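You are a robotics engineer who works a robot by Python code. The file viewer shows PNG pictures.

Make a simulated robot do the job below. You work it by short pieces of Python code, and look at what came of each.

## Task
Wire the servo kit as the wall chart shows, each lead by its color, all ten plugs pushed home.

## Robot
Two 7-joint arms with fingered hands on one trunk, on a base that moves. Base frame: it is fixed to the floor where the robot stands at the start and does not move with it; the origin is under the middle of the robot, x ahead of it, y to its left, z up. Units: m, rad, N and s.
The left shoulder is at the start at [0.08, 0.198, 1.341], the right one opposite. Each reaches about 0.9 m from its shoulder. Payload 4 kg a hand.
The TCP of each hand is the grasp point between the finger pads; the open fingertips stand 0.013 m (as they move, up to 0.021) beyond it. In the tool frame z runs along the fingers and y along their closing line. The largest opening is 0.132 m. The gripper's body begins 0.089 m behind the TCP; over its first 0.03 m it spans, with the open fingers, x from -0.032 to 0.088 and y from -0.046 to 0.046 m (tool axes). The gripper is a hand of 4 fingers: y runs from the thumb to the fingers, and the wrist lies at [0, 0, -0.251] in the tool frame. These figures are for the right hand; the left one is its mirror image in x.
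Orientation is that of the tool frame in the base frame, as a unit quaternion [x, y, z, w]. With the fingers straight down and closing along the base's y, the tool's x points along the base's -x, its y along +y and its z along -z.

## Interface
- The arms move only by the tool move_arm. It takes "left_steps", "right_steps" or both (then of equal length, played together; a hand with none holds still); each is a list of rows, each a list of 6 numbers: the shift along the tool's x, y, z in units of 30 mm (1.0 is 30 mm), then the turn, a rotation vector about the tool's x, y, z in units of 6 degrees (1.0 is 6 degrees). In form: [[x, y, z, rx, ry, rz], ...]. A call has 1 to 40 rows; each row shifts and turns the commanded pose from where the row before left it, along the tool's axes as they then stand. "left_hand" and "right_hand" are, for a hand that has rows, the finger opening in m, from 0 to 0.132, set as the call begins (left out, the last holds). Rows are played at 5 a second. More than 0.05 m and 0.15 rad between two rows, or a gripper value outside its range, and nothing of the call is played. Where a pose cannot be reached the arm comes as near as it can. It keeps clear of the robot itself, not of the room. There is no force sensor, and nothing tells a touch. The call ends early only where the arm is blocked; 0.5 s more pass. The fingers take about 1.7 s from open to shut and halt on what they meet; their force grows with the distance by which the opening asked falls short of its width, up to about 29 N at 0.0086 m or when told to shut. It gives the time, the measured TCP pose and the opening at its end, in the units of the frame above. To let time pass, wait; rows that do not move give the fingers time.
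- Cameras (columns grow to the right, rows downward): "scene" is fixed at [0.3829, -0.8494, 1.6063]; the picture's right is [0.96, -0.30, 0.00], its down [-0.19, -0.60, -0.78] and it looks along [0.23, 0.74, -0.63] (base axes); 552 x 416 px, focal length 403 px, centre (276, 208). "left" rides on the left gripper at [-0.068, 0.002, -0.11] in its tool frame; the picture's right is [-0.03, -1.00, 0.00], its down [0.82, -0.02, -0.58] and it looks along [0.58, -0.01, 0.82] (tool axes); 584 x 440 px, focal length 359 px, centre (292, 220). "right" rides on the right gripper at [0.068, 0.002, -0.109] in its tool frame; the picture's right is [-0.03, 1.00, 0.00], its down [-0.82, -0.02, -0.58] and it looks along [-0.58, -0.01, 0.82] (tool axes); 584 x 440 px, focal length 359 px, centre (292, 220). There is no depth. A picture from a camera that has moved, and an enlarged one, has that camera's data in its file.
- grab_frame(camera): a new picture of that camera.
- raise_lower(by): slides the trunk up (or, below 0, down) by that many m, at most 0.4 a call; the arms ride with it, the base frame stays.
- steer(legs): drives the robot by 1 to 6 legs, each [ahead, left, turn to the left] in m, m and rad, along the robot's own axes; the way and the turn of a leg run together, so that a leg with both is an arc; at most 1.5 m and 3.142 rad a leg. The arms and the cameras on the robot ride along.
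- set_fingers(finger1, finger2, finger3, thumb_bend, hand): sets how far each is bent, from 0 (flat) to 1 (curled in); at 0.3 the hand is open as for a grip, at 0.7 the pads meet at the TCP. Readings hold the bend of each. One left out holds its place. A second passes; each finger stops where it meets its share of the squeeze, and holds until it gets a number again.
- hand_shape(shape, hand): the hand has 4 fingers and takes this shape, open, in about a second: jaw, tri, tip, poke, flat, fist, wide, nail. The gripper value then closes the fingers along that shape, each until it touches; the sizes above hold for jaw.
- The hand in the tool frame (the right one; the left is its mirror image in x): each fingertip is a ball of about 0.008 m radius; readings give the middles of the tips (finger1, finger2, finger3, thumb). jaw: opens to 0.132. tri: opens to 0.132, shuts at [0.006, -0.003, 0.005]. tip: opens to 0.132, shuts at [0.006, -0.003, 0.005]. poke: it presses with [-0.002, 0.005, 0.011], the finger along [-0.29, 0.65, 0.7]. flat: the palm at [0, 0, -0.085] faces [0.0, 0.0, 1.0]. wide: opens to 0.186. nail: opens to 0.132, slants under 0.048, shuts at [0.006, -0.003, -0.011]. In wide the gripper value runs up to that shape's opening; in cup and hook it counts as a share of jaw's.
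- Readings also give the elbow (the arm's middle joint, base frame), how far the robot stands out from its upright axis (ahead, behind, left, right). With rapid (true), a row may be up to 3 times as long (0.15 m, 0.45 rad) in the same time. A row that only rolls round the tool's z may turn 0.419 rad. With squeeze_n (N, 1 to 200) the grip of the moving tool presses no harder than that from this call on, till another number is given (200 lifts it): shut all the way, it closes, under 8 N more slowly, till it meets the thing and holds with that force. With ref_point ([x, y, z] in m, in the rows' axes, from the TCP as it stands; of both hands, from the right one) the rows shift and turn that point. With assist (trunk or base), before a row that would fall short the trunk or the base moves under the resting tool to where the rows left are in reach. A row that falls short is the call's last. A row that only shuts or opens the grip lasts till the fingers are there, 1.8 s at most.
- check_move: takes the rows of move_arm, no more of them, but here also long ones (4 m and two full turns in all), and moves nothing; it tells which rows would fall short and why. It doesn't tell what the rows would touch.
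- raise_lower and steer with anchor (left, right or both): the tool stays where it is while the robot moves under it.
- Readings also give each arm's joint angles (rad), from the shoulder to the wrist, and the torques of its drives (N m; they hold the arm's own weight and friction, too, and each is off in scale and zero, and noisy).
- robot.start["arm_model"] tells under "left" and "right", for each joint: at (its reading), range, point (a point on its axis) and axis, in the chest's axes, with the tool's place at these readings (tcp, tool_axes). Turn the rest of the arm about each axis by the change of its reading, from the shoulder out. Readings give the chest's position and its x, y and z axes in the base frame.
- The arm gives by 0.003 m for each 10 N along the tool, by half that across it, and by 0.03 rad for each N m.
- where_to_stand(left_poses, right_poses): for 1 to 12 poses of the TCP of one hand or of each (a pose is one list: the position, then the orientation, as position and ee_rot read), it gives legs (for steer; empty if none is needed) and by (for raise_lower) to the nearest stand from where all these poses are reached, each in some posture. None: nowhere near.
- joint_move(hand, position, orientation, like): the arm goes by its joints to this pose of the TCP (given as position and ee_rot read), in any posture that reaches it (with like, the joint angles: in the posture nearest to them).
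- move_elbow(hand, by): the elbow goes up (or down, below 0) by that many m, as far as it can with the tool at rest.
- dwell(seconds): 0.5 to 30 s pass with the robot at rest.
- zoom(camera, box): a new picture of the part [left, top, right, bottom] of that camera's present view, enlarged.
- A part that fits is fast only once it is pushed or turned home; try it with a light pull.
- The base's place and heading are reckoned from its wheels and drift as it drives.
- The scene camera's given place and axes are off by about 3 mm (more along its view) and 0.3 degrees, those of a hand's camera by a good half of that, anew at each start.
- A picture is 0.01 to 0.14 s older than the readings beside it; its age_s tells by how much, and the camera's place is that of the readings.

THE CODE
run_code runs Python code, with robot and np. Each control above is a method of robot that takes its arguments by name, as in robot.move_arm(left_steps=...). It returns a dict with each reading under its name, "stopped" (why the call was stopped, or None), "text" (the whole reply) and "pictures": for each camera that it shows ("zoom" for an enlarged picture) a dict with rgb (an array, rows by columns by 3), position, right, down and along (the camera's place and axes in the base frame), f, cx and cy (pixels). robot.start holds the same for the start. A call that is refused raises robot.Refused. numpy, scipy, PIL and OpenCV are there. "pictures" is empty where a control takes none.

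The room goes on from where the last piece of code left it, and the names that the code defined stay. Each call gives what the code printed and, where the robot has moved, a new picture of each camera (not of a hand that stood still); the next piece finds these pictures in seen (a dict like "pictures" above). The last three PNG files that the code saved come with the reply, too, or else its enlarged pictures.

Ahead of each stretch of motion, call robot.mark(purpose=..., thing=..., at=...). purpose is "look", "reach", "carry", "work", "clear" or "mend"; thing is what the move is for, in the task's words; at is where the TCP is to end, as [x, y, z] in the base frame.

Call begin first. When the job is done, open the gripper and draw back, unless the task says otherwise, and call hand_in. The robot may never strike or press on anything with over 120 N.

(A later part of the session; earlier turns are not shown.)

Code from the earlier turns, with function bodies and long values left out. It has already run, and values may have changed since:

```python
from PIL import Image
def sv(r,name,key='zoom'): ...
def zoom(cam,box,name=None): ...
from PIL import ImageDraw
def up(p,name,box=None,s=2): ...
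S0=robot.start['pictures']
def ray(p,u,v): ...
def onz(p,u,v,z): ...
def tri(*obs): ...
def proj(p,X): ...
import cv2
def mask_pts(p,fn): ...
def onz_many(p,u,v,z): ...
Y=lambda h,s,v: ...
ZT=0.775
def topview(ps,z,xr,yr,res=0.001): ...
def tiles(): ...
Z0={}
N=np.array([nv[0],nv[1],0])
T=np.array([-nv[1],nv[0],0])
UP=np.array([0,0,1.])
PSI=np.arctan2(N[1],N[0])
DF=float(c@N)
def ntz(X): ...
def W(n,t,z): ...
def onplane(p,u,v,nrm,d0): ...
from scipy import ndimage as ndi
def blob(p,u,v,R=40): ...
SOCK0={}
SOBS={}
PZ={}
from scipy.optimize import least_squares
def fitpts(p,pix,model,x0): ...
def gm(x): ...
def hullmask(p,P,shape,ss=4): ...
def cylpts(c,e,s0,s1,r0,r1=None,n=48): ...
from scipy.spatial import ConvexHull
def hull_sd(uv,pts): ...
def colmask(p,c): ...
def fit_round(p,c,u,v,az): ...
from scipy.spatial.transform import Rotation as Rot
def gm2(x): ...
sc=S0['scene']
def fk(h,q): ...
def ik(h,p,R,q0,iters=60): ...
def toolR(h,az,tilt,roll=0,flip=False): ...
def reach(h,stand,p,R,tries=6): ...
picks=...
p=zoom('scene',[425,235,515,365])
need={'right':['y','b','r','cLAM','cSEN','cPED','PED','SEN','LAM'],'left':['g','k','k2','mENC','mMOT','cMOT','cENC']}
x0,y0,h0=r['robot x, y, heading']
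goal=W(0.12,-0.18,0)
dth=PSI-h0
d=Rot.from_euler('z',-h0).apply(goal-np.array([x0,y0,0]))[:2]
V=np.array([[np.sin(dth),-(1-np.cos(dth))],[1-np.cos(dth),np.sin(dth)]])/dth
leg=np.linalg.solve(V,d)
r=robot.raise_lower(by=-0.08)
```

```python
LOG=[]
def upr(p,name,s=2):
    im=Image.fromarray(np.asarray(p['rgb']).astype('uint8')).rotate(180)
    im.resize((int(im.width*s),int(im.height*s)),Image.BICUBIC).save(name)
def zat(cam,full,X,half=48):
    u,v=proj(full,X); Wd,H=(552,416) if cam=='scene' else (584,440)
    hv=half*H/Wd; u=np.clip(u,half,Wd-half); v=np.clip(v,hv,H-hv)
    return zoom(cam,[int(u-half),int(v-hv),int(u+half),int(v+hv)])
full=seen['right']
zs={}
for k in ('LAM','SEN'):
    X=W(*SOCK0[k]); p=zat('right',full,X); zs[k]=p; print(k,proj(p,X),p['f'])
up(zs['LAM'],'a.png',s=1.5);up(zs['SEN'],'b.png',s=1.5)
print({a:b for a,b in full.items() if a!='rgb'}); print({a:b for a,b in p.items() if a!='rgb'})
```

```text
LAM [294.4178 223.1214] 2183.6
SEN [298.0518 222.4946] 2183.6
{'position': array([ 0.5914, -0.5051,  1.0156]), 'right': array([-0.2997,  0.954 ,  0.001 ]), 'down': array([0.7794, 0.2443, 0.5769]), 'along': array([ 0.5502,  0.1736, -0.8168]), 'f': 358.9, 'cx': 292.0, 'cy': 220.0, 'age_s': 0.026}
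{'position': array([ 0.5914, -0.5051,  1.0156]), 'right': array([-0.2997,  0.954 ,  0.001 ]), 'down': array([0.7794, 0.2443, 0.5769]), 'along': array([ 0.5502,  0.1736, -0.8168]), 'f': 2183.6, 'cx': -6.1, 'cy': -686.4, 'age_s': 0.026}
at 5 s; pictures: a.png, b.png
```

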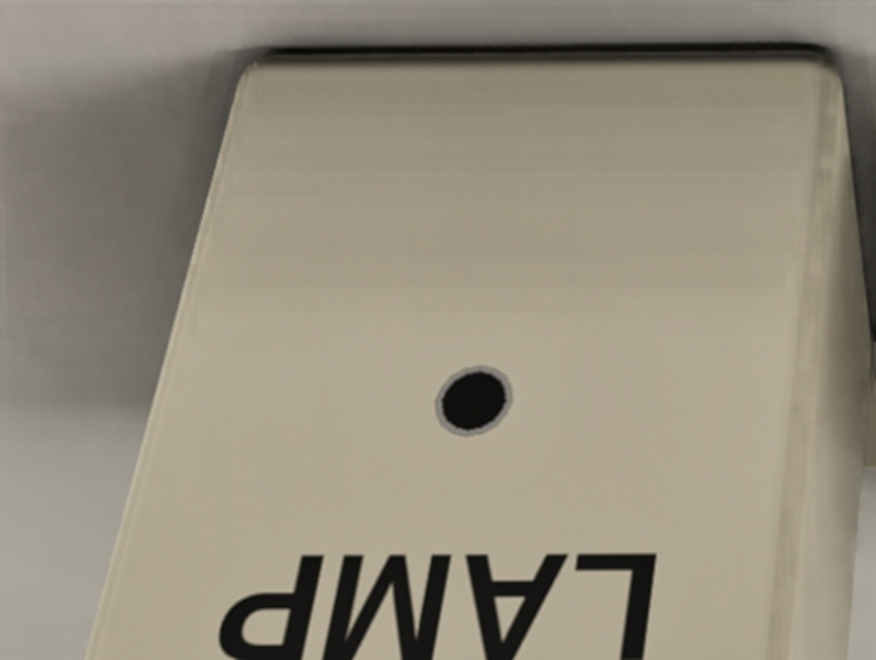

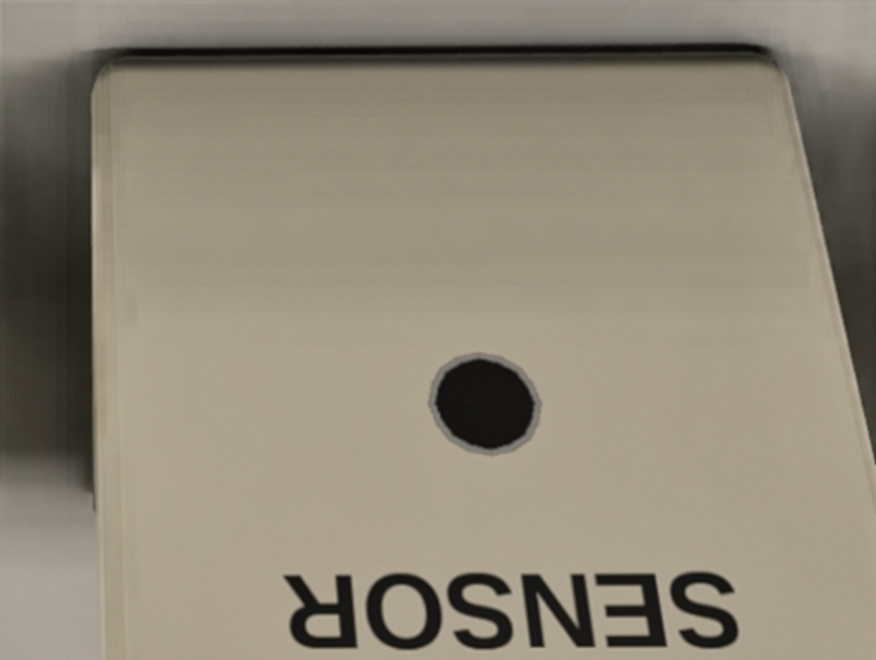

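```python
from scipy.spatial.transform import Slerp
from scipy.interpolate import CubicSpline, PchipInterpolator
for k in zs:
    uu,vv=blob(zs[k],*( (474/1.5,401/1.5) if k=='LAM' else (485/1.5,404/1.5)),R=60)
    LOG.append((k,'right',zs[k],uu.mean(),vv.mean()))
    X,res=tri(SOBS[k],(zs[k],uu.mean(),vv.mean())); print(k,ntz(X),res,ntz(onplane(zs[k],uu.mean(),vv.mean(),N,DF)))
LAST=r
def meas(h,rr=None):
    rr=rr or LAST; return np.array(rr[h+'_position'],float),Rot.from_quat(rr[h+'_ee_rot']).as_matrix()
CMD={h:meas(h) for h in ('left','right')}
def path(start,wps,v=0.032,w=0.11,ease=True,nmin=1):
    P=np.array([start[0]]+[a for a,b in wps]);Rs=Rot.from_matrix([start[1]]+[b for a,b in wps])
    seg=[max(np.linalg.norm(P[i+1]-P[i])/v,(Rs[i].inv()*Rs[i+1]).magnitude()/w,1e-3) for i in range(len(P)-1)]
    s=np.r_[0,np.cumsum(seg)]
    fp=PchipInterpolator(s,ntz(P)) if len(P)>2 else (lambda x:ntz(P[0])+np.outer(np.array(x)/s[-1],ntz(P[1]-P[0])))
    sl=Slerp(s,Rs); n=max(nmin,int(np.ceil(s[-1]*(1.15 if ease else 1)-1e-6)))
    while True:
        u=np.arange(1,n+1)/n
        if ease and n>3: u=0.6*u+0.4*(1-np.cos(np.pi*u))/2
        ss=np.clip(u*s[-1],0,s[-1]); out=[(W(*a),b) for a,b in zip(fp(ss),sl(ss).as_matrix())]
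        rw=np.array(rows_of(start,out))
        if np.linalg.norm(rw[:,:3],axis=1).max()*.03<0.048 and np.linalg.norm(rw[:,3:],axis=1).max()*np.radians(6)<0.147: return out
        n+=1
def rows_of(start,poses):
    p,R=start;rows=[]
    for q,Q in poses:
        rows.append([float(x) for x in np.r_[R.T@(q-p)/0.03,Rot.from_matrix(R.T@Q).as_rotvec()/np.radians(6)]]); p,R=q,Q
    return rows
def rep(h):
    p,R=meas(h); e=Rot.from_matrix(R@CMD[h][1].T).as_rotvec()
    print(h,'ntz',ntz(p),'err mm',ntz(p-CMD[h][0])*1000,'rot err deg',np.degrees(ntz(e)),'open',LAST[h+'_opening'],'stopped',LAST['stopped'],'chest z',LAST['chest position'][2])
def play(plans,hands={},check=True,**kw):
    global LAST
    n=max(len(p) for p in plans.values()); a={}
    for h,p in plans.items():
        p=list(p)+[p[-1]]*(n-len(p)); a[h+'_steps']=rows_of(CMD[h],p)
    if check=='only':
        c=robot.check_move(**a); print(n,c['text'][:600]); return c
    for h,o in hands.items(): a[h+'_hand']=float(o)
    LAST=robot.move_arm(**a,**kw)
    for h,p in plans.items(): CMD[h]=p[-1]; rep(h)
    return LAST
TILT=np.radians(10)
def pinch_off(h): return np.array([-0.018 if h=='right' else 0.018,0,0.008])
def pose_for(h,P,az,tilt=None,roll=0,off=None):
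    R=toolR(h,az,TILT if tilt is None else tilt,roll); return (P-R@(pinch_off(h) if off is None else off),R)
def dirv(az): return np.array([np.cos(az),np.sin(az),0])
b2=np.array([0.563,0.0859,ZT+.008]);az=0.07
pre=pose_for('right',b2+0.055*UP-0.012*dirv(az),az)
pl=path(CMD['right'],[(W(0.53,-0.3,0.905),toolR('right',PSI-.1,TILT*.7)),pre])
c=play({'right':pl},check='only'); print(c.keys())
```

```text
LAM [ 0.7173 -0.7409  0.8224] [0.0036, 0.0036] [ 0.7178 -0.7381  0.8252]
SEN [ 0.7114 -0.6231  0.8279] [0.0031, 0.0031] [ 0.7178 -0.6195  0.8257]
22 right hand would fall short: row 10, 11, 12, 13, 14, 15, 16, 17, 18, 19, 20, 21, 22 (row 10: the arm would meet the robot's body; short by 0.032 m and 0.017 rad; another posture of the arm reaches the last pose; with assist the robot looks for a place from which the rows are in reach)
right fingertips at the last pose, as now bent (base frame): [[0.509, 0.156, 0.835], [0.544, 0.159, 0.842], [0.555, 0.011, 0.842], [0.519, 0.009, 0.835]]
dict_keys(['stopped', 'text', 'right hand would fall short', 'right fingertips at the last pose, as now bent (base frame)', 'pictures'])
at 5 s; pictures: scene
```

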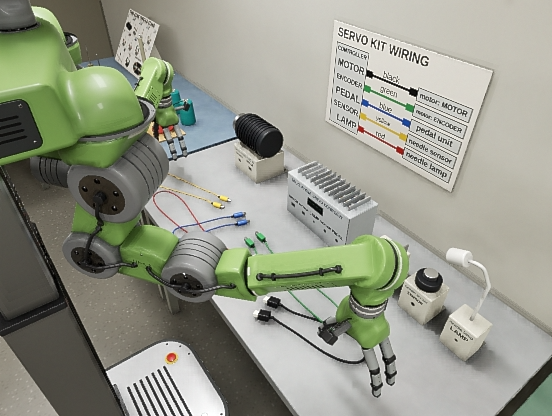

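```python
for wp in [(0.58,-0.35,0.905),(0.62,-0.35,0.905),(0.6,-0.35,0.95),(0.6,-0.35,0.87)]:
    pl=path(CMD['right'],[(W(*wp),toolR('right',PSI-.1,TILT)),pre])
    print(wp);c=play({'right':pl},check='only')
```

```text
(0.58, -0.35, 0.905)
22 every row is in reach
right fingertips at the last pose, as now bent (base frame): [[0.509, 0.157, 0.835], [0.544, 0.159, 0.842], [0.555, 0.011, 0.842], [0.519, 0.009, 0.835]]
(0.62, -0.35, 0.905)
23 every row is in reach
right fingertips at the last pose, as now bent (base frame): [[0.509, 0.157, 0.835], [0.545, 0.159, 0.841], [0.555, 0.011, 0.841], [0.52, 0.009, 0.835]]
(0.6, -0.35, 0.95)
23 every row is in reach
right fingertips at the last pose, as now bent (base frame): [[0.509, 0.156, 0.836], [0.545, 0.159, 0.842], [0.555, 0.011, 0.842], [0.52, 0.009, 0.836]]
(0.6, -0.35, 0.87)
23 every row is in reach
right fingertips at the last pose, as now bent (base frame): [[0.508, 0.156, 0.835], [0.544, 0.159, 0.842], [0.554, 0.011, 0.841], [0.519, 0.009, 0.835]]
at 5 s; pictures: scene
```

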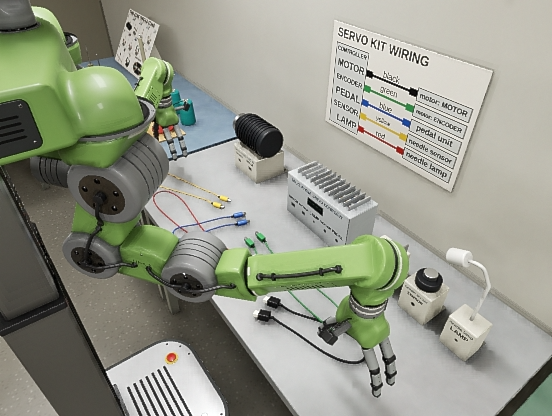

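```python
robot.mark(purpose='reach',thing='plug of the blue lead',at=[float(x) for x in pre[0]])
pl=path(CMD['right'],[(W(0.585,-0.35,0.905),toolR('right',PSI-.1,TILT)),pre])
r=play({'right':pl},{'right':0.04})
print(r['text'])
```

```text
right ntz [ 0.5298 -0.0865  0.8437] err mm [-1.5218  1.3222  0.9472] rot err deg [-0.3982 -0.1153 -0.0128] open 0.0398 stopped None chest z 1.2619
clock: 10.3
left_position: [0.3965, 0.4138, 0.9065]
left_ee_rot: [-0.164, 0.986, -0.001, -0.001]
left_opening: 0.1322
left_shape: jaw
left_bend: [0.3, 0.3, 0.3, 0.3]
left_fingertips: [[-0.0181, 0.0739, 0.0044], [0.0185, 0.0746, 0.0052], [0.0175, -0.0732, 0.0051], [-0.0182, -0.0744, 0.0051]]
left_joint angles: [0.667, -0.318, 1.344, 1.037, 1.834, 2.873, 2.738]
left_joint torques: [0.0, 6.22, 11.95, 5.64, 0.02, -0.03, -0.01]
left_elbow: [0.2424, 0.1716, 1.0464]
right_position: [0.5301, 0.0845, 0.8437]
right_ee_rot: [-0.035, 0.995, 0.0, 0.089]
right_opening: 0.0398
right_shape: tip
right_bend: [0.58, 0.58, 0.58, 0.58]
right_fingertips: [[0.0175, 0.0284, 0.0053], [-0.0184, 0.0275, 0.0046], [-0.0173, -0.0283, 0.0058], [0.0183, -0.0282, 0.0048]]
right_joint angles: [-0.803, -0.127, 0.895, 1.225, 2.032, 2.449, 1.623]
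right_joint torques: [0.59, 9.78, 12.62, 7.18, -0.04, -0.06, -0.09]
right_elbow: [0.3615, -0.1846, 1.004]
right joints allow a turn about the tool's z of: [1.571, -4.887]
trunk travel left (down, up): [-0.67, 0.17]
robot x, y, heading: [0.1715, -0.1317, 0.327]
stands out: [0.487, 0.275, 0.527, 0.297]
chest position: [0.1712, -0.1302, 1.2619]
chest axes: [[0.9462, 0.3235, -0.0016], [-0.3235, 0.9462, -0.0014], [0.0011, 0.0019, 1.0]]
at 10 s; pictures: scene, right
```

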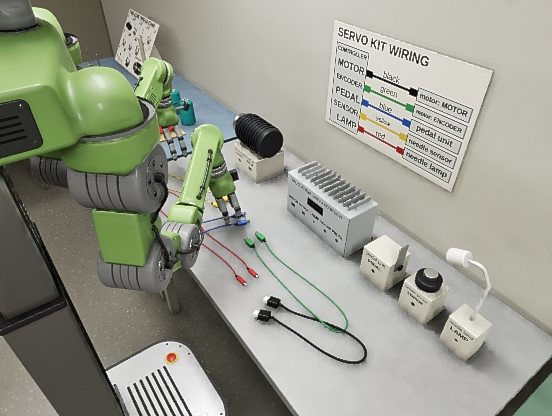

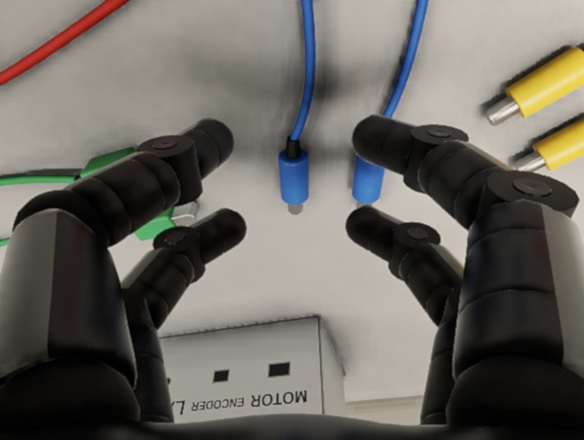

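```python
s_=416/146; f_=lambda u,v:(170+(u/2-276)/s_,270+v/2/s_)
def fb(x):
    xo,w,zt,zb=x; c=np.array([0.3484,-0.4912,0.9865])
    return np.r_[proj(sc,c+[xo,w,zt])-f_(779,274),proj(sc,c+[xo,-w,zt])-f_(787,316),proj(sc,c+[xo,-w,zb])-f_(797,387)]
s=least_squares(fb,[.05,.01,.15,.12]);print('box',s.x,s.fun)
print('palm front',onplane(sc,*f_(741,495),np.array([0,1.,0]),-0.4912-0.03)-[0.3484,-0.4912,0.9865])
# fins: bottom front corner on the top plane, then its top
for (ub,vb),(ut,vt) in [((905,123),(908,28)),((1003,195),(1008,100))]:
    Pb=onz(Z0['ctlL'],ub/2,vb/2,0.9236); print('fin',ntz(Pb),ntz(onplane(Z0['ctlL'],ut/2,vt/2,N,Pb@N)))
full=seen['right']
zs={}
for k in ('cMOT','cENC'):
    X=W(*SOCK0[k]); p=zat('right',full,X); zs[k]=p
up(zs['cMOT'],'a.png',s=1.5)
pz=zoom('right',[245,120,400,236]); up(pz,'b.png')
p=zoom('scene',[205,170,275,240]); up(p,'c.png')
```

```text
box [0.0474 0.0065 0.1317 0.1012] [-0.2344  0.0507 -0.0553 -0.0014  0.2953 -0.0501]
palm front [ 0.0283 -0.03    0.0974]
fin [ 0.7388 -0.2821  0.9236] [ 0.7388 -0.2807  0.9395]
fin [ 0.7389 -0.3026  0.9236] [ 0.7389 -0.3015  0.9396]
at 10 s; pictures: a.png, b.png, c.png
```

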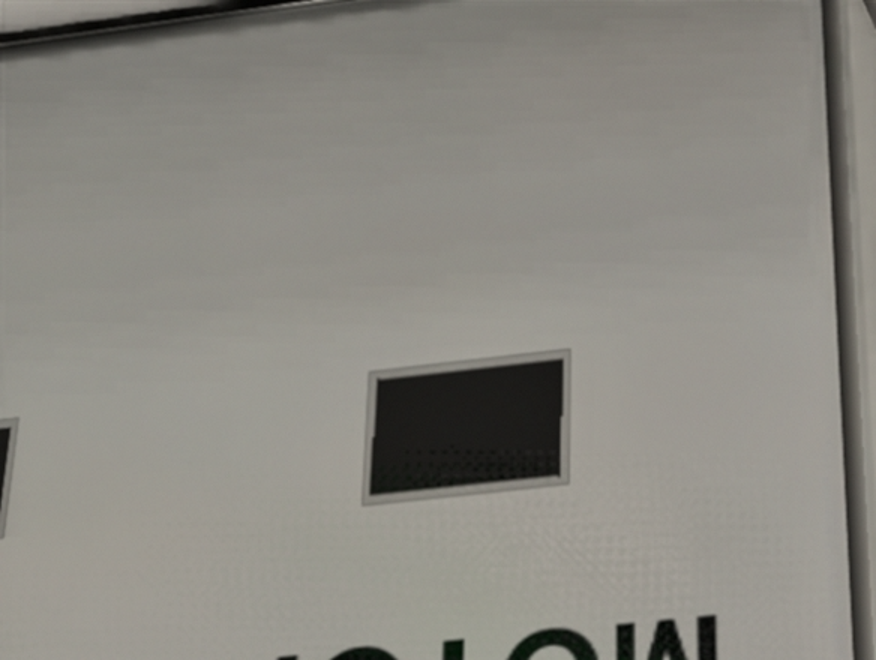

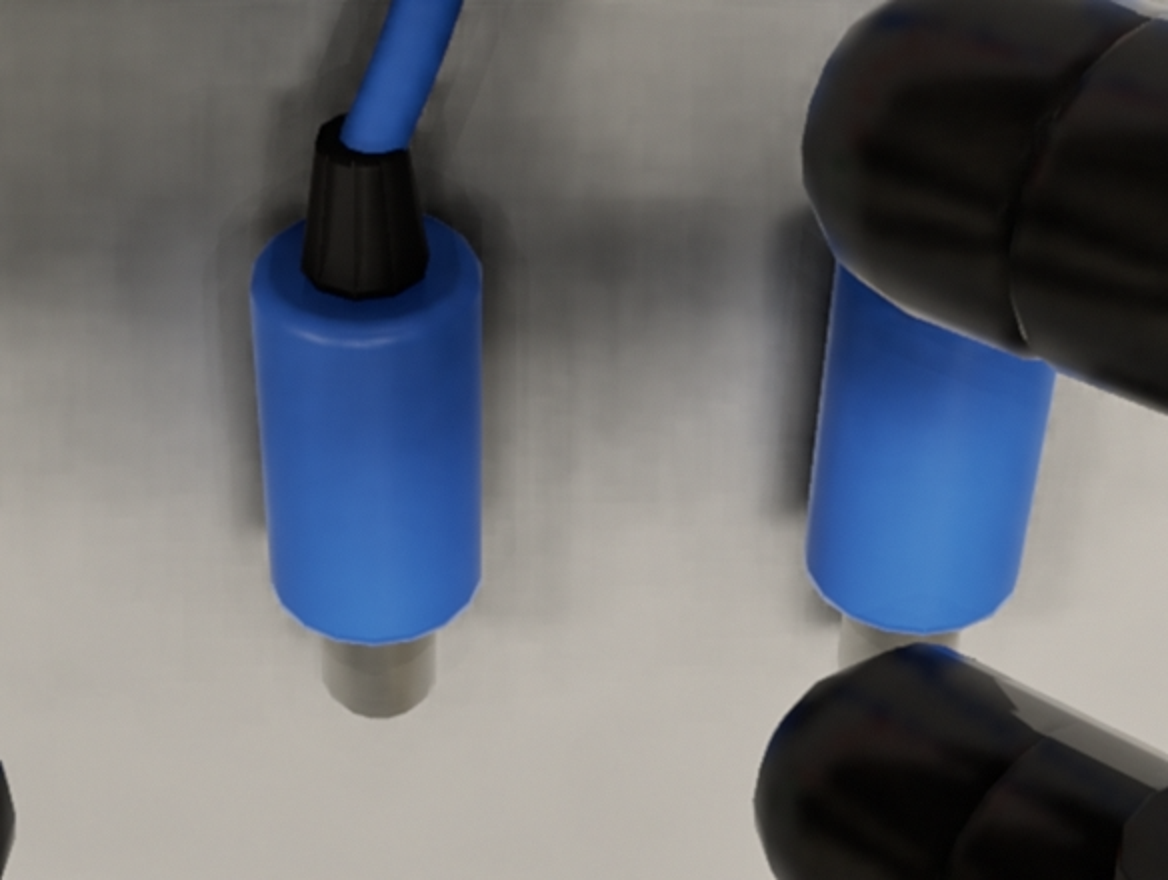

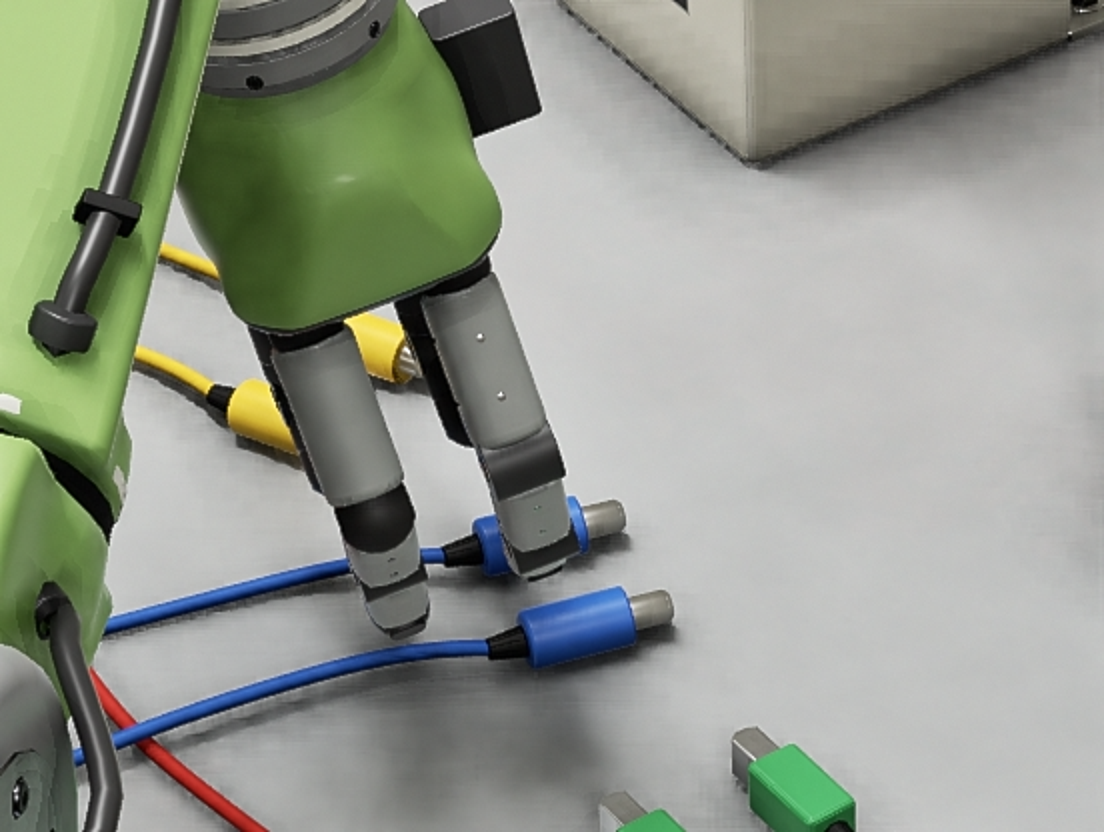

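```python
for k in zs:
    p=zs[k]; g=np.asarray(p['rgb']).astype(float).mean(2); u,v=proj(p,W(*SOCK0[k]))
    lab,n=ndi.label(ndi.binary_opening(g<60,iterations=12)); cs=np.array(ndi.center_of_mass(lab>0,lab,range(1,n+1)))[:,::-1]
    c=cs[np.argmin(np.linalg.norm(cs-[u,v],axis=1))]
    uu,vv=blob(p,c[0],c[1],R=100); P=np.array([onplane(p,a,b,N,DF) for a,b in zip(uu[::5],vv[::5])]); 
    LOG.append((k,'right',p,uu.mean(),vv.mean())); print(k,ntz(P.mean(0)),ntz(P).std(0)*np.sqrt(12)*1000,SOCK0[k])
def projn(p,P):
    d=P-np.array(p['position']); z=d@np.array(p['along'])
    return np.stack([p['cx']+p['f']*(d@np.array(p['right']))/z,p['cy']+p['f']*(d@np.array(p['down']))/z],-1)
def ring(d,s,part,inset):
    if 'R' in d:
        r=(d['R'] if part=='b' else d['r'])-inset; a=np.linspace(0,2*np.pi,40,endpoint=False)
        return np.stack([np.full(40,s),r*np.cos(a),r*np.sin(a)],1)
    w,h=(d['w'],d['h']) if part=='b' else (d['wn'],d['hn']); w=w/2-inset;h=h/2-inset; f=0.0012 if part=='b' else 0.0004
    out=[]
    for (sx,sy,a0) in ((1,1,0),(-1,1,90),(-1,-1,180),(1,-1,270)):
        for a in np.radians(a0+np.array([0,30,60,90])): out.append([s,sx*(w-f)+f*np.cos(a),sy*(h-f)+f*np.sin(a)])
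    return np.array(out)
def parts(d):
    L=d['L'];f=d.get('f',0.001);ch=d.get('ch',0.001);cl=d.get('cl',0.0015)
    body=np.vstack([ring(d,-L,'b',f),ring(d,-L+.3*f,'b',.3*f),ring(d,-L+f,'b',0),ring(d,-f,'b',0),ring(d,-.3*f,'b',.3*f),ring(d,0,'b',f)])
    nose=np.vstack([ring(d,0,'n',0),ring(d,d['ln']-cl,'n',0),ring(d,d['ln'],'n',ch)])
    a=np.linspace(0,2*np.pi,16,endpoint=False)
    rel=np.vstack([np.stack([np.full(16,s),r*np.cos(a),r*np.sin(a)],1) for s,r in ((-L,0.0047),(-L-0.010,0.0036))])
    return {'b':body,'n':nose,'s':rel}
DIM={'b':dict(R=.0079,L=.0262,r=.0044,ln=.012),'y':dict(R=.0079,L=.0232,r=.0044,ln=.012),'r':dict(R=.0063,L=.026,r=.00275,ln=.011),
     'g':dict(w=.016,h=.014,L=.0263,wn=.012,hn=.008,ln=.012),'k':dict(w=.022,h=.0165,L=.0265,wn=.016,hn=.009,ln=.012)}
def plugR(x): return Rot.from_euler('ZYX',x[3:6]).as_matrix()
def outlines(p,d,x):
    R=plugR(x); return {k:projn(p,x[:3]+v@R.T) for k,v in parts(d).items()}
def samples(uv,step):
    h=ConvexHull(uv);V=uv[h.vertices];V2=np.roll(V,-1,0);l=np.linalg.norm(V2-V,axis=1);s=np.r_[0,np.cumsum(l)]
    ss=np.arange(0,s[-1],step);i=np.searchsorted(s,ss,'right')-1;t=(V2-V)/l[:,None]
    return V[i]+t[i]*(ss-s[i])[:,None],np.stack([t[i,1],-t[i,0]],1)
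def find_edges(p,c,d,x,rng,use,skip=None):
    img=cv2.GaussianBlur(np.asarray(p['rgb']).astype('float32'),(0,0),0.8); O=outlines(p,d,x); out={}
    size=np.ptp(O['b'],axis=0).max()
    for k in use:
        P,Nn=samples(O[k],max(2,size/60)); ok=np.ones(len(P),bool)
        for j in O:
            if j!=k: ok&=hull_sd(O[j],P)>size*0.02
        ok&=(P[:,0]>rng+3)&(P[:,1]>rng+3)&(P[:,0]<img.shape[1]-rng-3)&(P[:,1]<img.shape[0]-rng-3)
        if skip is not None: ok&=~skip(P)
        P,Nn=P[ok],Nn[ok]
        if not len(P): continue
        o=np.arange(-rng-3,rng+3.01,.5); Q=P[:,None]+Nn[:,None]*o[None,:,None]
        C=cv2.remap(img,(Q[...,0]-.5).astype('float32'),(Q[...,1]-.5).astype('float32'),cv2.INTER_LINEAR)
        if k=='b' and c!='k':
            Rr,G,Bb=C[...,0],C[...,1],C[...,2]
            F={'b':Bb-Rr,'y':(Rr+G)/2-Bb,'r':Rr-G,'g':G-Rr}[c]
            g=-(F[:,2:]-F[:,:-2]); thr=5
        else:
            g=np.linalg.norm(C[:,2:]-C[:,:-2],axis=2); thr=5
        g=ndi.gaussian_filter1d(g,1.5,axis=1); oo=o[1:-1]
        gw=g*np.exp(-.5*(oo/(rng*1.0))**2); gw[:,:4]=0; gw[:,-4:]=0
        i=gw.argmax(1).clip(1,len(oo)-2); ar=np.arange(len(P)); a,b,c_=g[ar,i-1],g[ar,i],g[ar,i+1]
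        den=a-2*b+c_; sub=np.where(den<-1e-6,.5*(a-c_)/np.minimum(den,-1e-6),0).clip(-1,1)
        good=b>thr
        out[k]=(P+Nn*(oo[i]+.5*sub)[:,None])[good]
    return out
def fit(views,c,x0,free=(0,1,2,3),dfree=(),d=None,rngs=(20,10,5,3),use='bn',prior=None,skips=None):
    d=dict(d or DIM[c]); x=np.array(x0,float); free=list(free)
    for rng in rngs:
        E=[find_edges(p,c,d,x,rng,use,None if skips is None else skips[i]) for i,p in enumerate(views)]
        sc_=np.array([.001 if i<3 else .05 for i in free]+[.001]*len(dfree)); v0=np.r_[x[free],[d[k] for k in dfree]]
        def un(y):
            v=v0+(y-1)*sc_; xx=x.copy(); xx[free]=v[:len(free)]; dd=dict(d); dd.update(zip(dfree,v[len(free):])); return xx,dd
        def f(y):
            xx,dd=un(y); res=[]
            for p,e in zip(views,E):
                O=outlines(p,dd,xx); res+=[hull_sd(O[k],e[k]) for k in e if len(e[k])]
            if prior is not None: res.append(prior(xx))
            return np.concatenate(res)
        s=least_squares(f,np.ones(len(v0)),loss='cauchy',f_scale=max(0.8,rng/5),diff_step=2e-2); x,d=un(s.x)
    fit.E=E; fit.rms=float(np.median(np.abs(s.fun))); return x,d
def overlay(p,d,x,name=None,E=None,extra=None,s=2,rot=False):
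    im=Image.fromarray(np.asarray(p['rgb']).astype('uint8')); im=im.resize((int(im.width*s),int(im.height*s)),Image.BICUBIC); dr=ImageDraw.Draw(im)
    if d is not None:
        for k,uv in outlines(p,d,x).items():
            if k=='s': continue
            V=uv[ConvexHull(uv).vertices]*s; dr.line([tuple(a) for a in np.vstack([V,V[:1]])],fill=(255,0,255),width=1)
    if E:
        for k in E:
            for a in E[k]*s: dr.ellipse([a[0]-1,a[1]-1,a[0]+1,a[1]+1],fill=(0,255,255))
    for P in (extra or []):
        V=projn(p,P)*s; dr.line([tuple(a) for a in np.vstack([V,V[:1]])],fill=(255,128,0),width=1)
    if rot: im=im.rotate(180)
    if name: im.save(name)
    return im
def side(ims,name):
    Wd=sum(i.width for i in ims);H=max(i.height for i in ims);o=Image.new('RGB',(Wd,H));x=0
    for i in ims:o.paste(i,(x,0));x+=i.width
    o.save(name)
xs2,d2=fit([PZ['yb']],'b',np.r_[b2+.013*dirv(.07),.07,0,0],free=(0,1,3),dfree=('R','L','r','ln'),rngs=(8,5,3));print(xs2,d2,fit.rms); overlay(PZ['yb'],d2,xs2,'a.png',fit.E[0])
P=onz(pz,375/2,560/2,0.79)
xh,dh=fit([pz],'b',np.r_[P,.07,0,0],free=(0,1,2,3),d=d2,rngs=(30,20,10,5,3));print(xh,fit.rms)
xh,dh=fit([pz],'b',xh,free=(0,1,2,3,4),dfree=('L','r','ln'),d=d2,rngs=(5,3));print(xh,dh,fit.rms); overlay(pz,dh,xh,'b.png',fit.E[0])
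```

```text
cMOT [ 0.7178 -0.148   0.8261] [ 0.     17.0719  9.9708] [ 0.7178 -0.1506  0.8179]
cENC [ 0.7178 -0.1974  0.8259] [ 0.     12.8852  8.9844] [ 0.7178 -0.201   0.8179]
[0.5765 0.0867 0.783  0.068  0.     0.    ] {'R': np.float64(0.007814283719733417), 'L': np.float64(0.028114217017382682), 'r': np.float64(0.004364685986201459), 'ln': np.float64(0.011667521918488126)} 0.059793369291071485
[0.5785 0.09   0.789  0.0785 0.     0.    ] 0.28724601203751376
[0.5783 0.09   0.7893 0.0788 0.0165 0.    ] {'R': np.float64(0.007814283719733417), 'L': np.float64(0.028239491525251348), 'r': np.float64(0.004298450581089327), 'ln': np.float64(0.011639199145045543)} 0.11951946551326387
at 10 s; pictures: a.png, b.png
```

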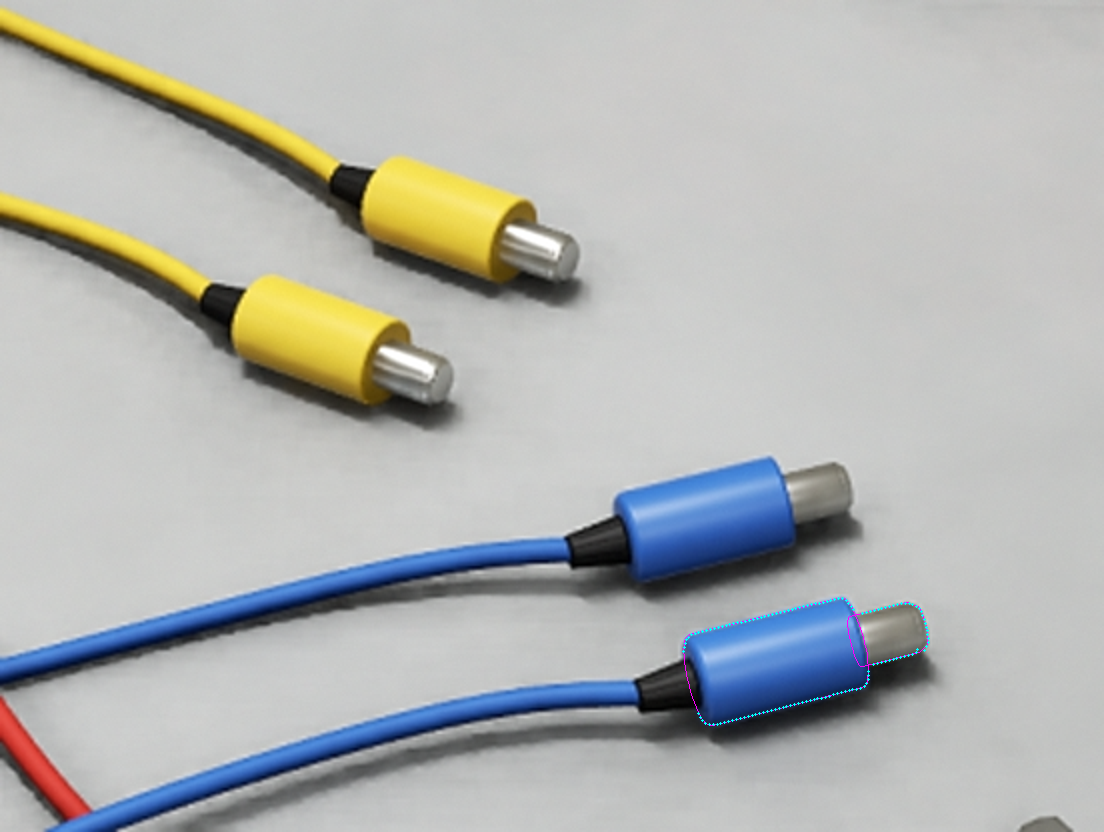

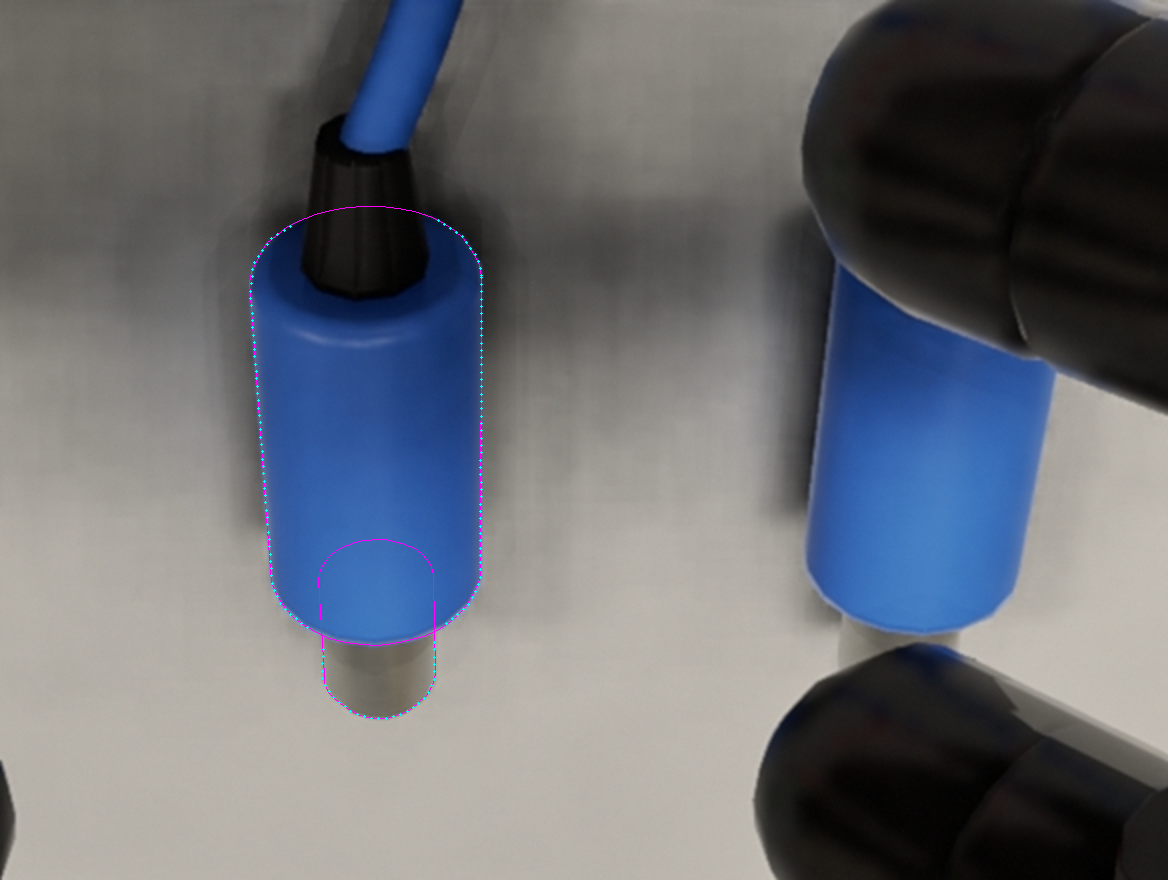

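```python
MOUNT={'left':[],'right':[]}
def add_mount(h,rr,p):
    P,R=meas(h,rr); C=np.stack([p['right'],p['down'],p['along']],1)
    MOUNT[h].append((R.T@(np.array(p['position'])-P),R.T@C))
for h in MOUNT: add_mount(h,robot.start,S0[h])
add_mount('right',LAST,pz)
for m in MOUNT['right']+MOUNT['left']: print(m[0]*1000,m[1].T.ravel())
def mount(h):
    return np.mean([m[0] for m in MOUNT[h]],0),Rot.from_matrix([m[1] for m in MOUNT[h]]).mean().as_matrix()
def intool(h,p):
    t,C=mount(h); q=dict(p); q.update(position=t,right=C[:,0],down=C[:,1],along=C[:,2]); return q
tipz=[]
ft=intool('right',seen['right'])
tips=np.array([[.018,.028,.005],[-.018,.028,.005],[-.018,-.028,.005],[.018,-.028,.005]])
ims=[]
for tp in tips:
    q=intool('right',zat('right',ft,tp)); tipz.append(q)
    d=tp-q['position'];dist=np.linalg.norm(d);d/=dist;a=np.cross(d,[0,1,0]);a/=np.linalg.norm(a);b=np.cross(d,a);an=np.linspace(0,6.283,60)
    ims.append(overlay(q,None,None,extra=[tp+.008*(np.outer(np.cos(an),a)+np.outer(np.sin(an),b))],s=1))
side(ims[:2],'a.png');side(ims[2:],'b.png')
```

```text
[  70.3    2.4 -110.9] [-0.0245  0.9997  0.0002 -0.8173 -0.02   -0.5758 -0.5757 -0.0143  0.8176]
[  67.4059    2.8962 -110.7217] [-0.0236  0.9997 -0.0022 -0.8173 -0.0205 -0.5757 -0.5757 -0.0118  0.8177]
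[ -68.9817    1.4817 -109.2414] [-0.0257 -0.9997  0.0002  0.8164 -0.0212 -0.5772  0.5771 -0.0147  0.8165]
at 10 s; pictures: a.png, b.png
```

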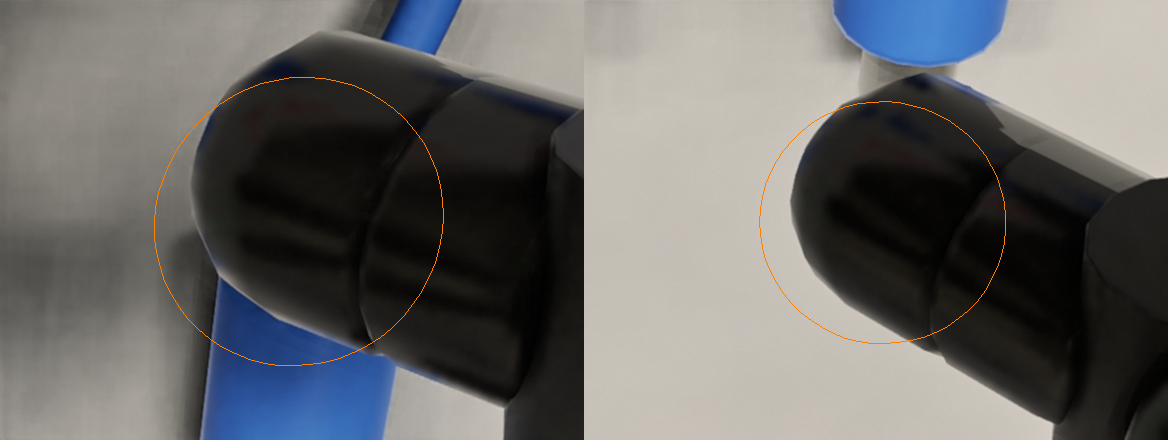

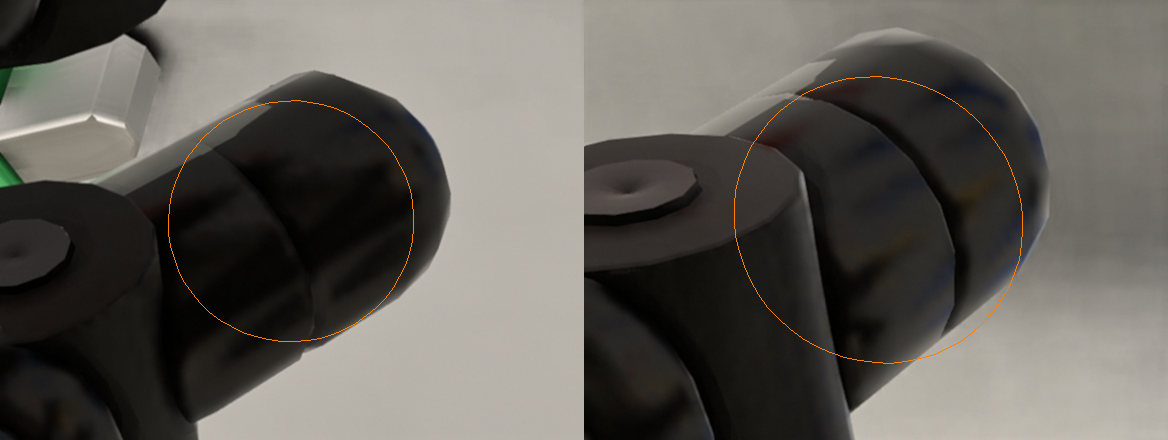

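```python
def tip_edges(q,tp,c0,r0,angs,rng=25):
    g=cv2.GaussianBlur(np.asarray(q['rgb']).astype('float32').mean(2),(0,0),1.0); out=[]
    for a in np.radians(angs):
        d=np.array([np.cos(a),np.sin(a)]); o=np.arange(r0-rng,r0+rng,.5); Q=c0+o[:,None]*d
        v=cv2.remap(g,(Q[None,:,0]-.5).astype('float32'),(Q[None,:,1]-.5).astype('float32'),cv2.INTER_LINEAR)[0]
        i=np.argmax(v[2:]-v[:-2])+1; out.append(Q[i])
    return np.array(out)
TE=[tip_edges(tipz[0],tips[0],np.array([335,185]),142,np.arange(120,235,4)),tip_edges(tipz[1],tips[1],np.array([330,198]),122,np.arange(120,235,4)),
    tip_edges(tipz[2],tips[2],np.array([328,195]),122,np.arange(-55,60,4)),tip_edges(tipz[3],tips[3],np.array([322,182]),142,np.arange(-55,60,4))]
def ftip(x):
    res=[]
    for q,tp,E in zip(tipz,tips,TE):
        for u,v in E:
            o,d=ray(q,u,v); w=tp-(o+x[:3]*1e-3); res.append(np.linalg.norm(w-d*(w@d))*1e3-x[3])
    return np.array(res)
s=least_squares(ftip,[0,0,0,8],loss='soft_l1',f_scale=.1);print(s.x,np.std(s.fun),mount('right')[0]*1000+s.x[:3])
s=least_squares(lambda x:ftip(np.r_[x,8.0]),[0,0,0],loss='soft_l1',f_scale=.1);print(s.x,np.std(s.fun),mount('right')[0]*1000+s.x[:3])
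ims=[]
for q,tp,E in zip(tipz,tips,TE):
    tp=tp-s.x*1e-3
    d=tp-q['position'];dist=np.linalg.norm(d);d/=dist;a=np.cross(d,[0,1,0]);a/=np.linalg.norm(a);b=np.cross(d,a);an=np.linspace(0,6.283,60)
    ims.append(overlay(q,None,None,E={'a':E},extra=[tp+.008*(np.outer(np.cos(an),a)+np.outer(np.sin(an),b))],s=1))
side(ims[:2],'a.png');side(ims[2:],'b.png')
```

```text
[-3.7365 -2.0208  2.8629  8.3303] 0.28712361941425507 [  65.1165    0.6273 -107.948 ]
[-2.7784 -1.9543  1.1509] 0.3195422332161376 [  66.0745    0.6938 -109.66  ]
at 10 s; pictures: a.png, b.png
```

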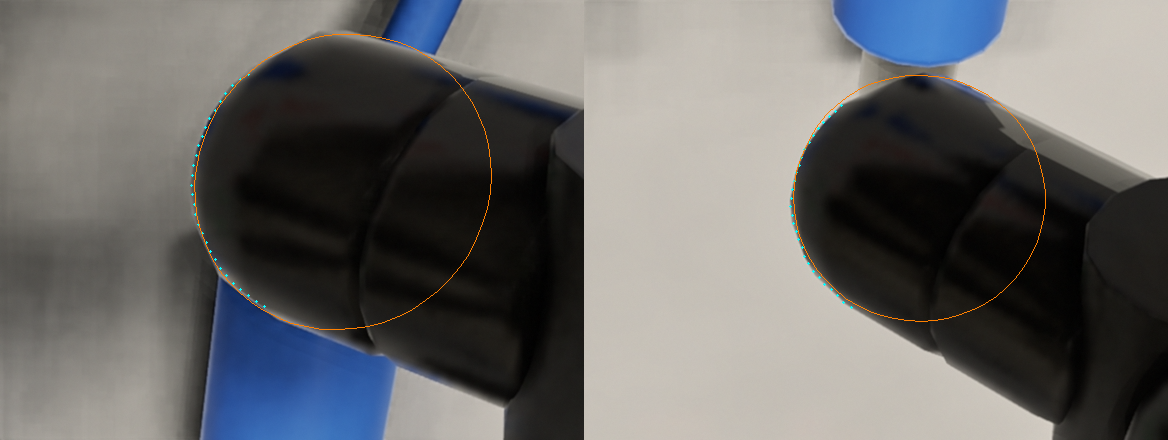

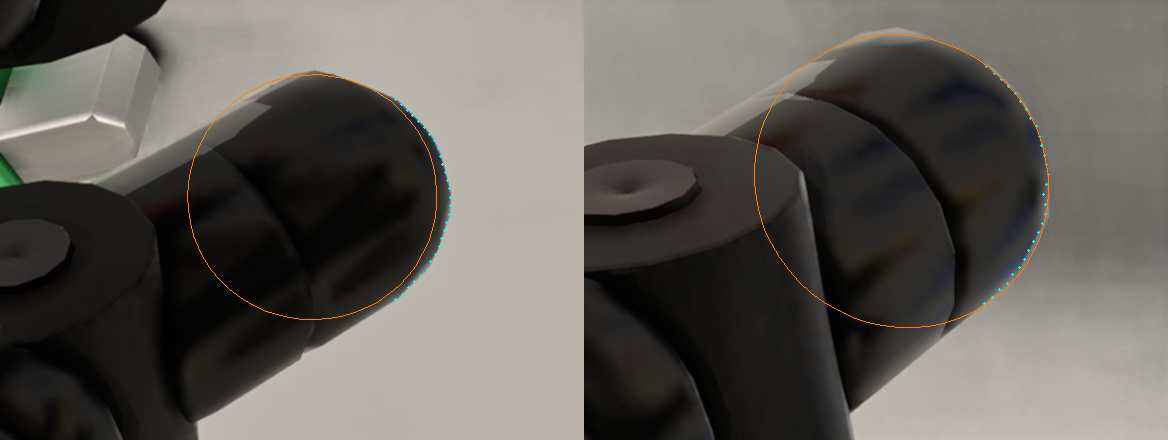

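```python
TM={'right':np.array([0.066,0.0007,-0.1092]),'left':np.array([-0.068,0.002,-0.1095])}
def est(h,p):
    C=np.stack([p['right'],p['down'],p['along']],1); R=Rot.from_matrix(C@mount(h)[1].T).as_matrix()
    return np.array(p['position'])-R@TM[h],R
def to_cmd(h,p,pose,rot=True):
    P,R=est(h,p); dR=CMD[h][1]@R.T if rot else np.eye(3)
    return (pose[0]+CMD[h][0]-P,dR@pose[1])
def pinch_off(h): return np.array([-0.018 if h=='right' else 0.018,0,0.005])
TILT=np.radians(4); ZTT=0.7813
DIM['b']=dict(R=.0078,L=.0281,r=.00433,ln=.01165)
def grasp_pose(h,x,c,back=0.008,zt=None,tilt=None):
    tilt=TILT if tilt is None else tilt
    P=x[:3]-plugR(x)[:,0]*(DIM[c]['L']-back); P[2]=(ZTT if zt is None else zt)+0.0084+0.036*np.sin(tilt)
    return pose_for(h,P,x[3],tilt)
g=to_cmd('right',pz,grasp_pose('right',xh,'b'),rot=False)
print(ntz(g[0]),ntz(CMD['right'][0]),ntz(est('right',pz)[0]))
robot.mark(purpose='reach',thing='plug of the blue lead',at=[float(x) for x in g[0]])
pl=path(CMD['right'],[(g[0]+0.025*UP,g[1]),g],v=0.012,w=0.05)
r=play({'right':pl},{'right':0.026})
def handview(h,half=80,ctr=None):
    f=robot.grab_frame(camera=h)['pictures'][h]; ft=intool(h,f)
    u,v=proj(ft,pinch_off(h) if ctr is None else ctr); hv=half*440/584
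    return zoom(h,[int(u-half),int(v-hv),int(u+half),int(v+hv)])
def rel(h,p,x):
    P,R=est(h,p); Rp=plugR(x); return R.T@(x[:3]-P),R.T@Rp
pz=handview('right',90)
xh2,_=fit([pz],'b',xh,free=(0,1,2,3),rngs=(20,10,5,3));print(xh2,fit.rms,rel('right',pz,xh2)); overlay(pz,DIM['b'],xh2,'a.png',fit.E[0])
P,R=est('right',pz); print('tips',[ntz(P+R@np.array(t)) for t in LAST['right_fingertips']])
```

```text
[ 0.5425 -0.0914  0.7938] [ 0.5313 -0.0879  0.8428] [ 0.5288 -0.0838  0.8449]
right ntz [ 0.5415 -0.0912  0.7955] err mm [-0.9462  0.1936  1.7357] rot err deg [-0.0473  0.      0.0709] open 0.0252 stopped None chest z 1.2619
[0.5773 0.0885 0.7881 0.0802 0.0165 0.    ] 0.3000374682653728 (array([-0.0367,  0.0002,  0.0106]), array([[-0.9962,  0.0022, -0.0871],
       [ 0.0024,  1.    , -0.002 ],
       [ 0.0871, -0.0022, -0.9962]]))
tips [array([ 0.5278, -0.0645,  0.7892]), array([ 0.562 , -0.0728,  0.7922]), array([ 0.5531, -0.1122,  0.7924]), array([ 0.518 , -0.1045,  0.7899])]
at 12 s; pictures: scene, right, a.png
```

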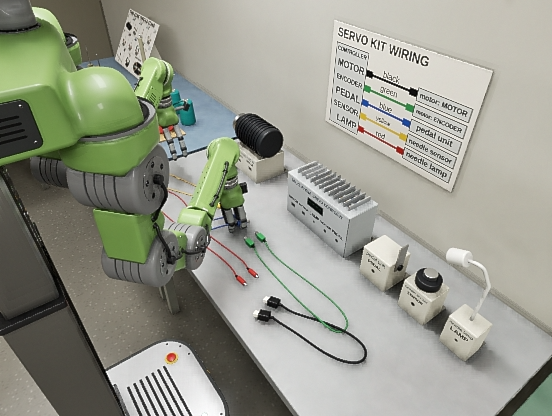

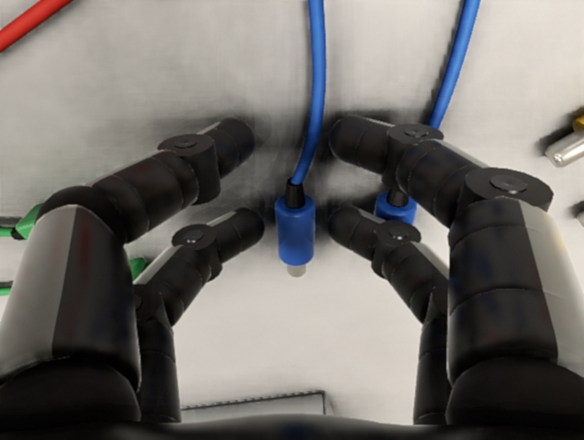

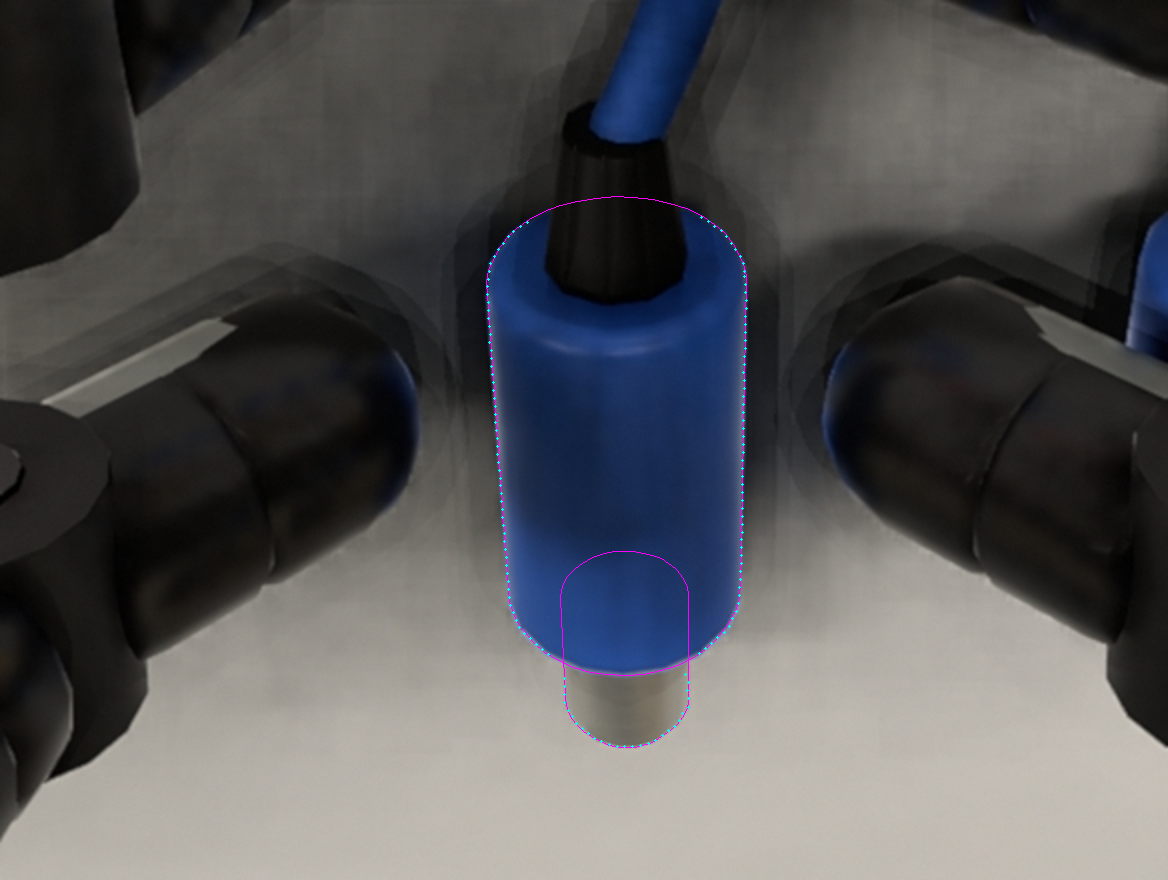

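```python
robot.mark(purpose='reach',thing='plug of the blue lead',at=[float(x) for x in g[0]])
g2=(CMD['right'][0]-0.0009*UP,CMD['right'][1])
r=play({'right':[g2]*4},{'right':0.007})
print(r['right_bend'],r['right_fingertips'])
pz=handview('right',90)
xh2,_=fit([pz],'b',xh2,free=(0,1,2,3,4),rngs=(20,10,5,3));print(xh2,fit.rms,rel('right',pz,xh2)); overlay(pz,DIM['b'],xh2,'a.png',fit.E[0])
```

```text
right ntz [ 0.5425 -0.091   0.7955] err mm [0.0654 0.3851 2.6357] rot err deg [-0.1385 -0.331  -0.0439] open 0.0094 stopped None chest z 1.2619
[0.7, 0.68, 0.67, 0.68] [[0.0181, 0.0088, 0.0031], [-0.0177, 0.0117, 0.0051], [-0.0176, -0.0133, 0.0047], [0.0182, -0.008, 0.0028]]
[0.5777 0.0886 0.7889 0.1355 0.0166 0.    ] 0.22836189416047148 (array([-0.0367,  0.001 ,  0.0101]), array([[-0.9942,  0.0574, -0.0906],
       [ 0.0578,  0.9983, -0.0019],
       [ 0.0903, -0.0072, -0.9959]]))
at 13 s; pictures: scene, right, a.png
```

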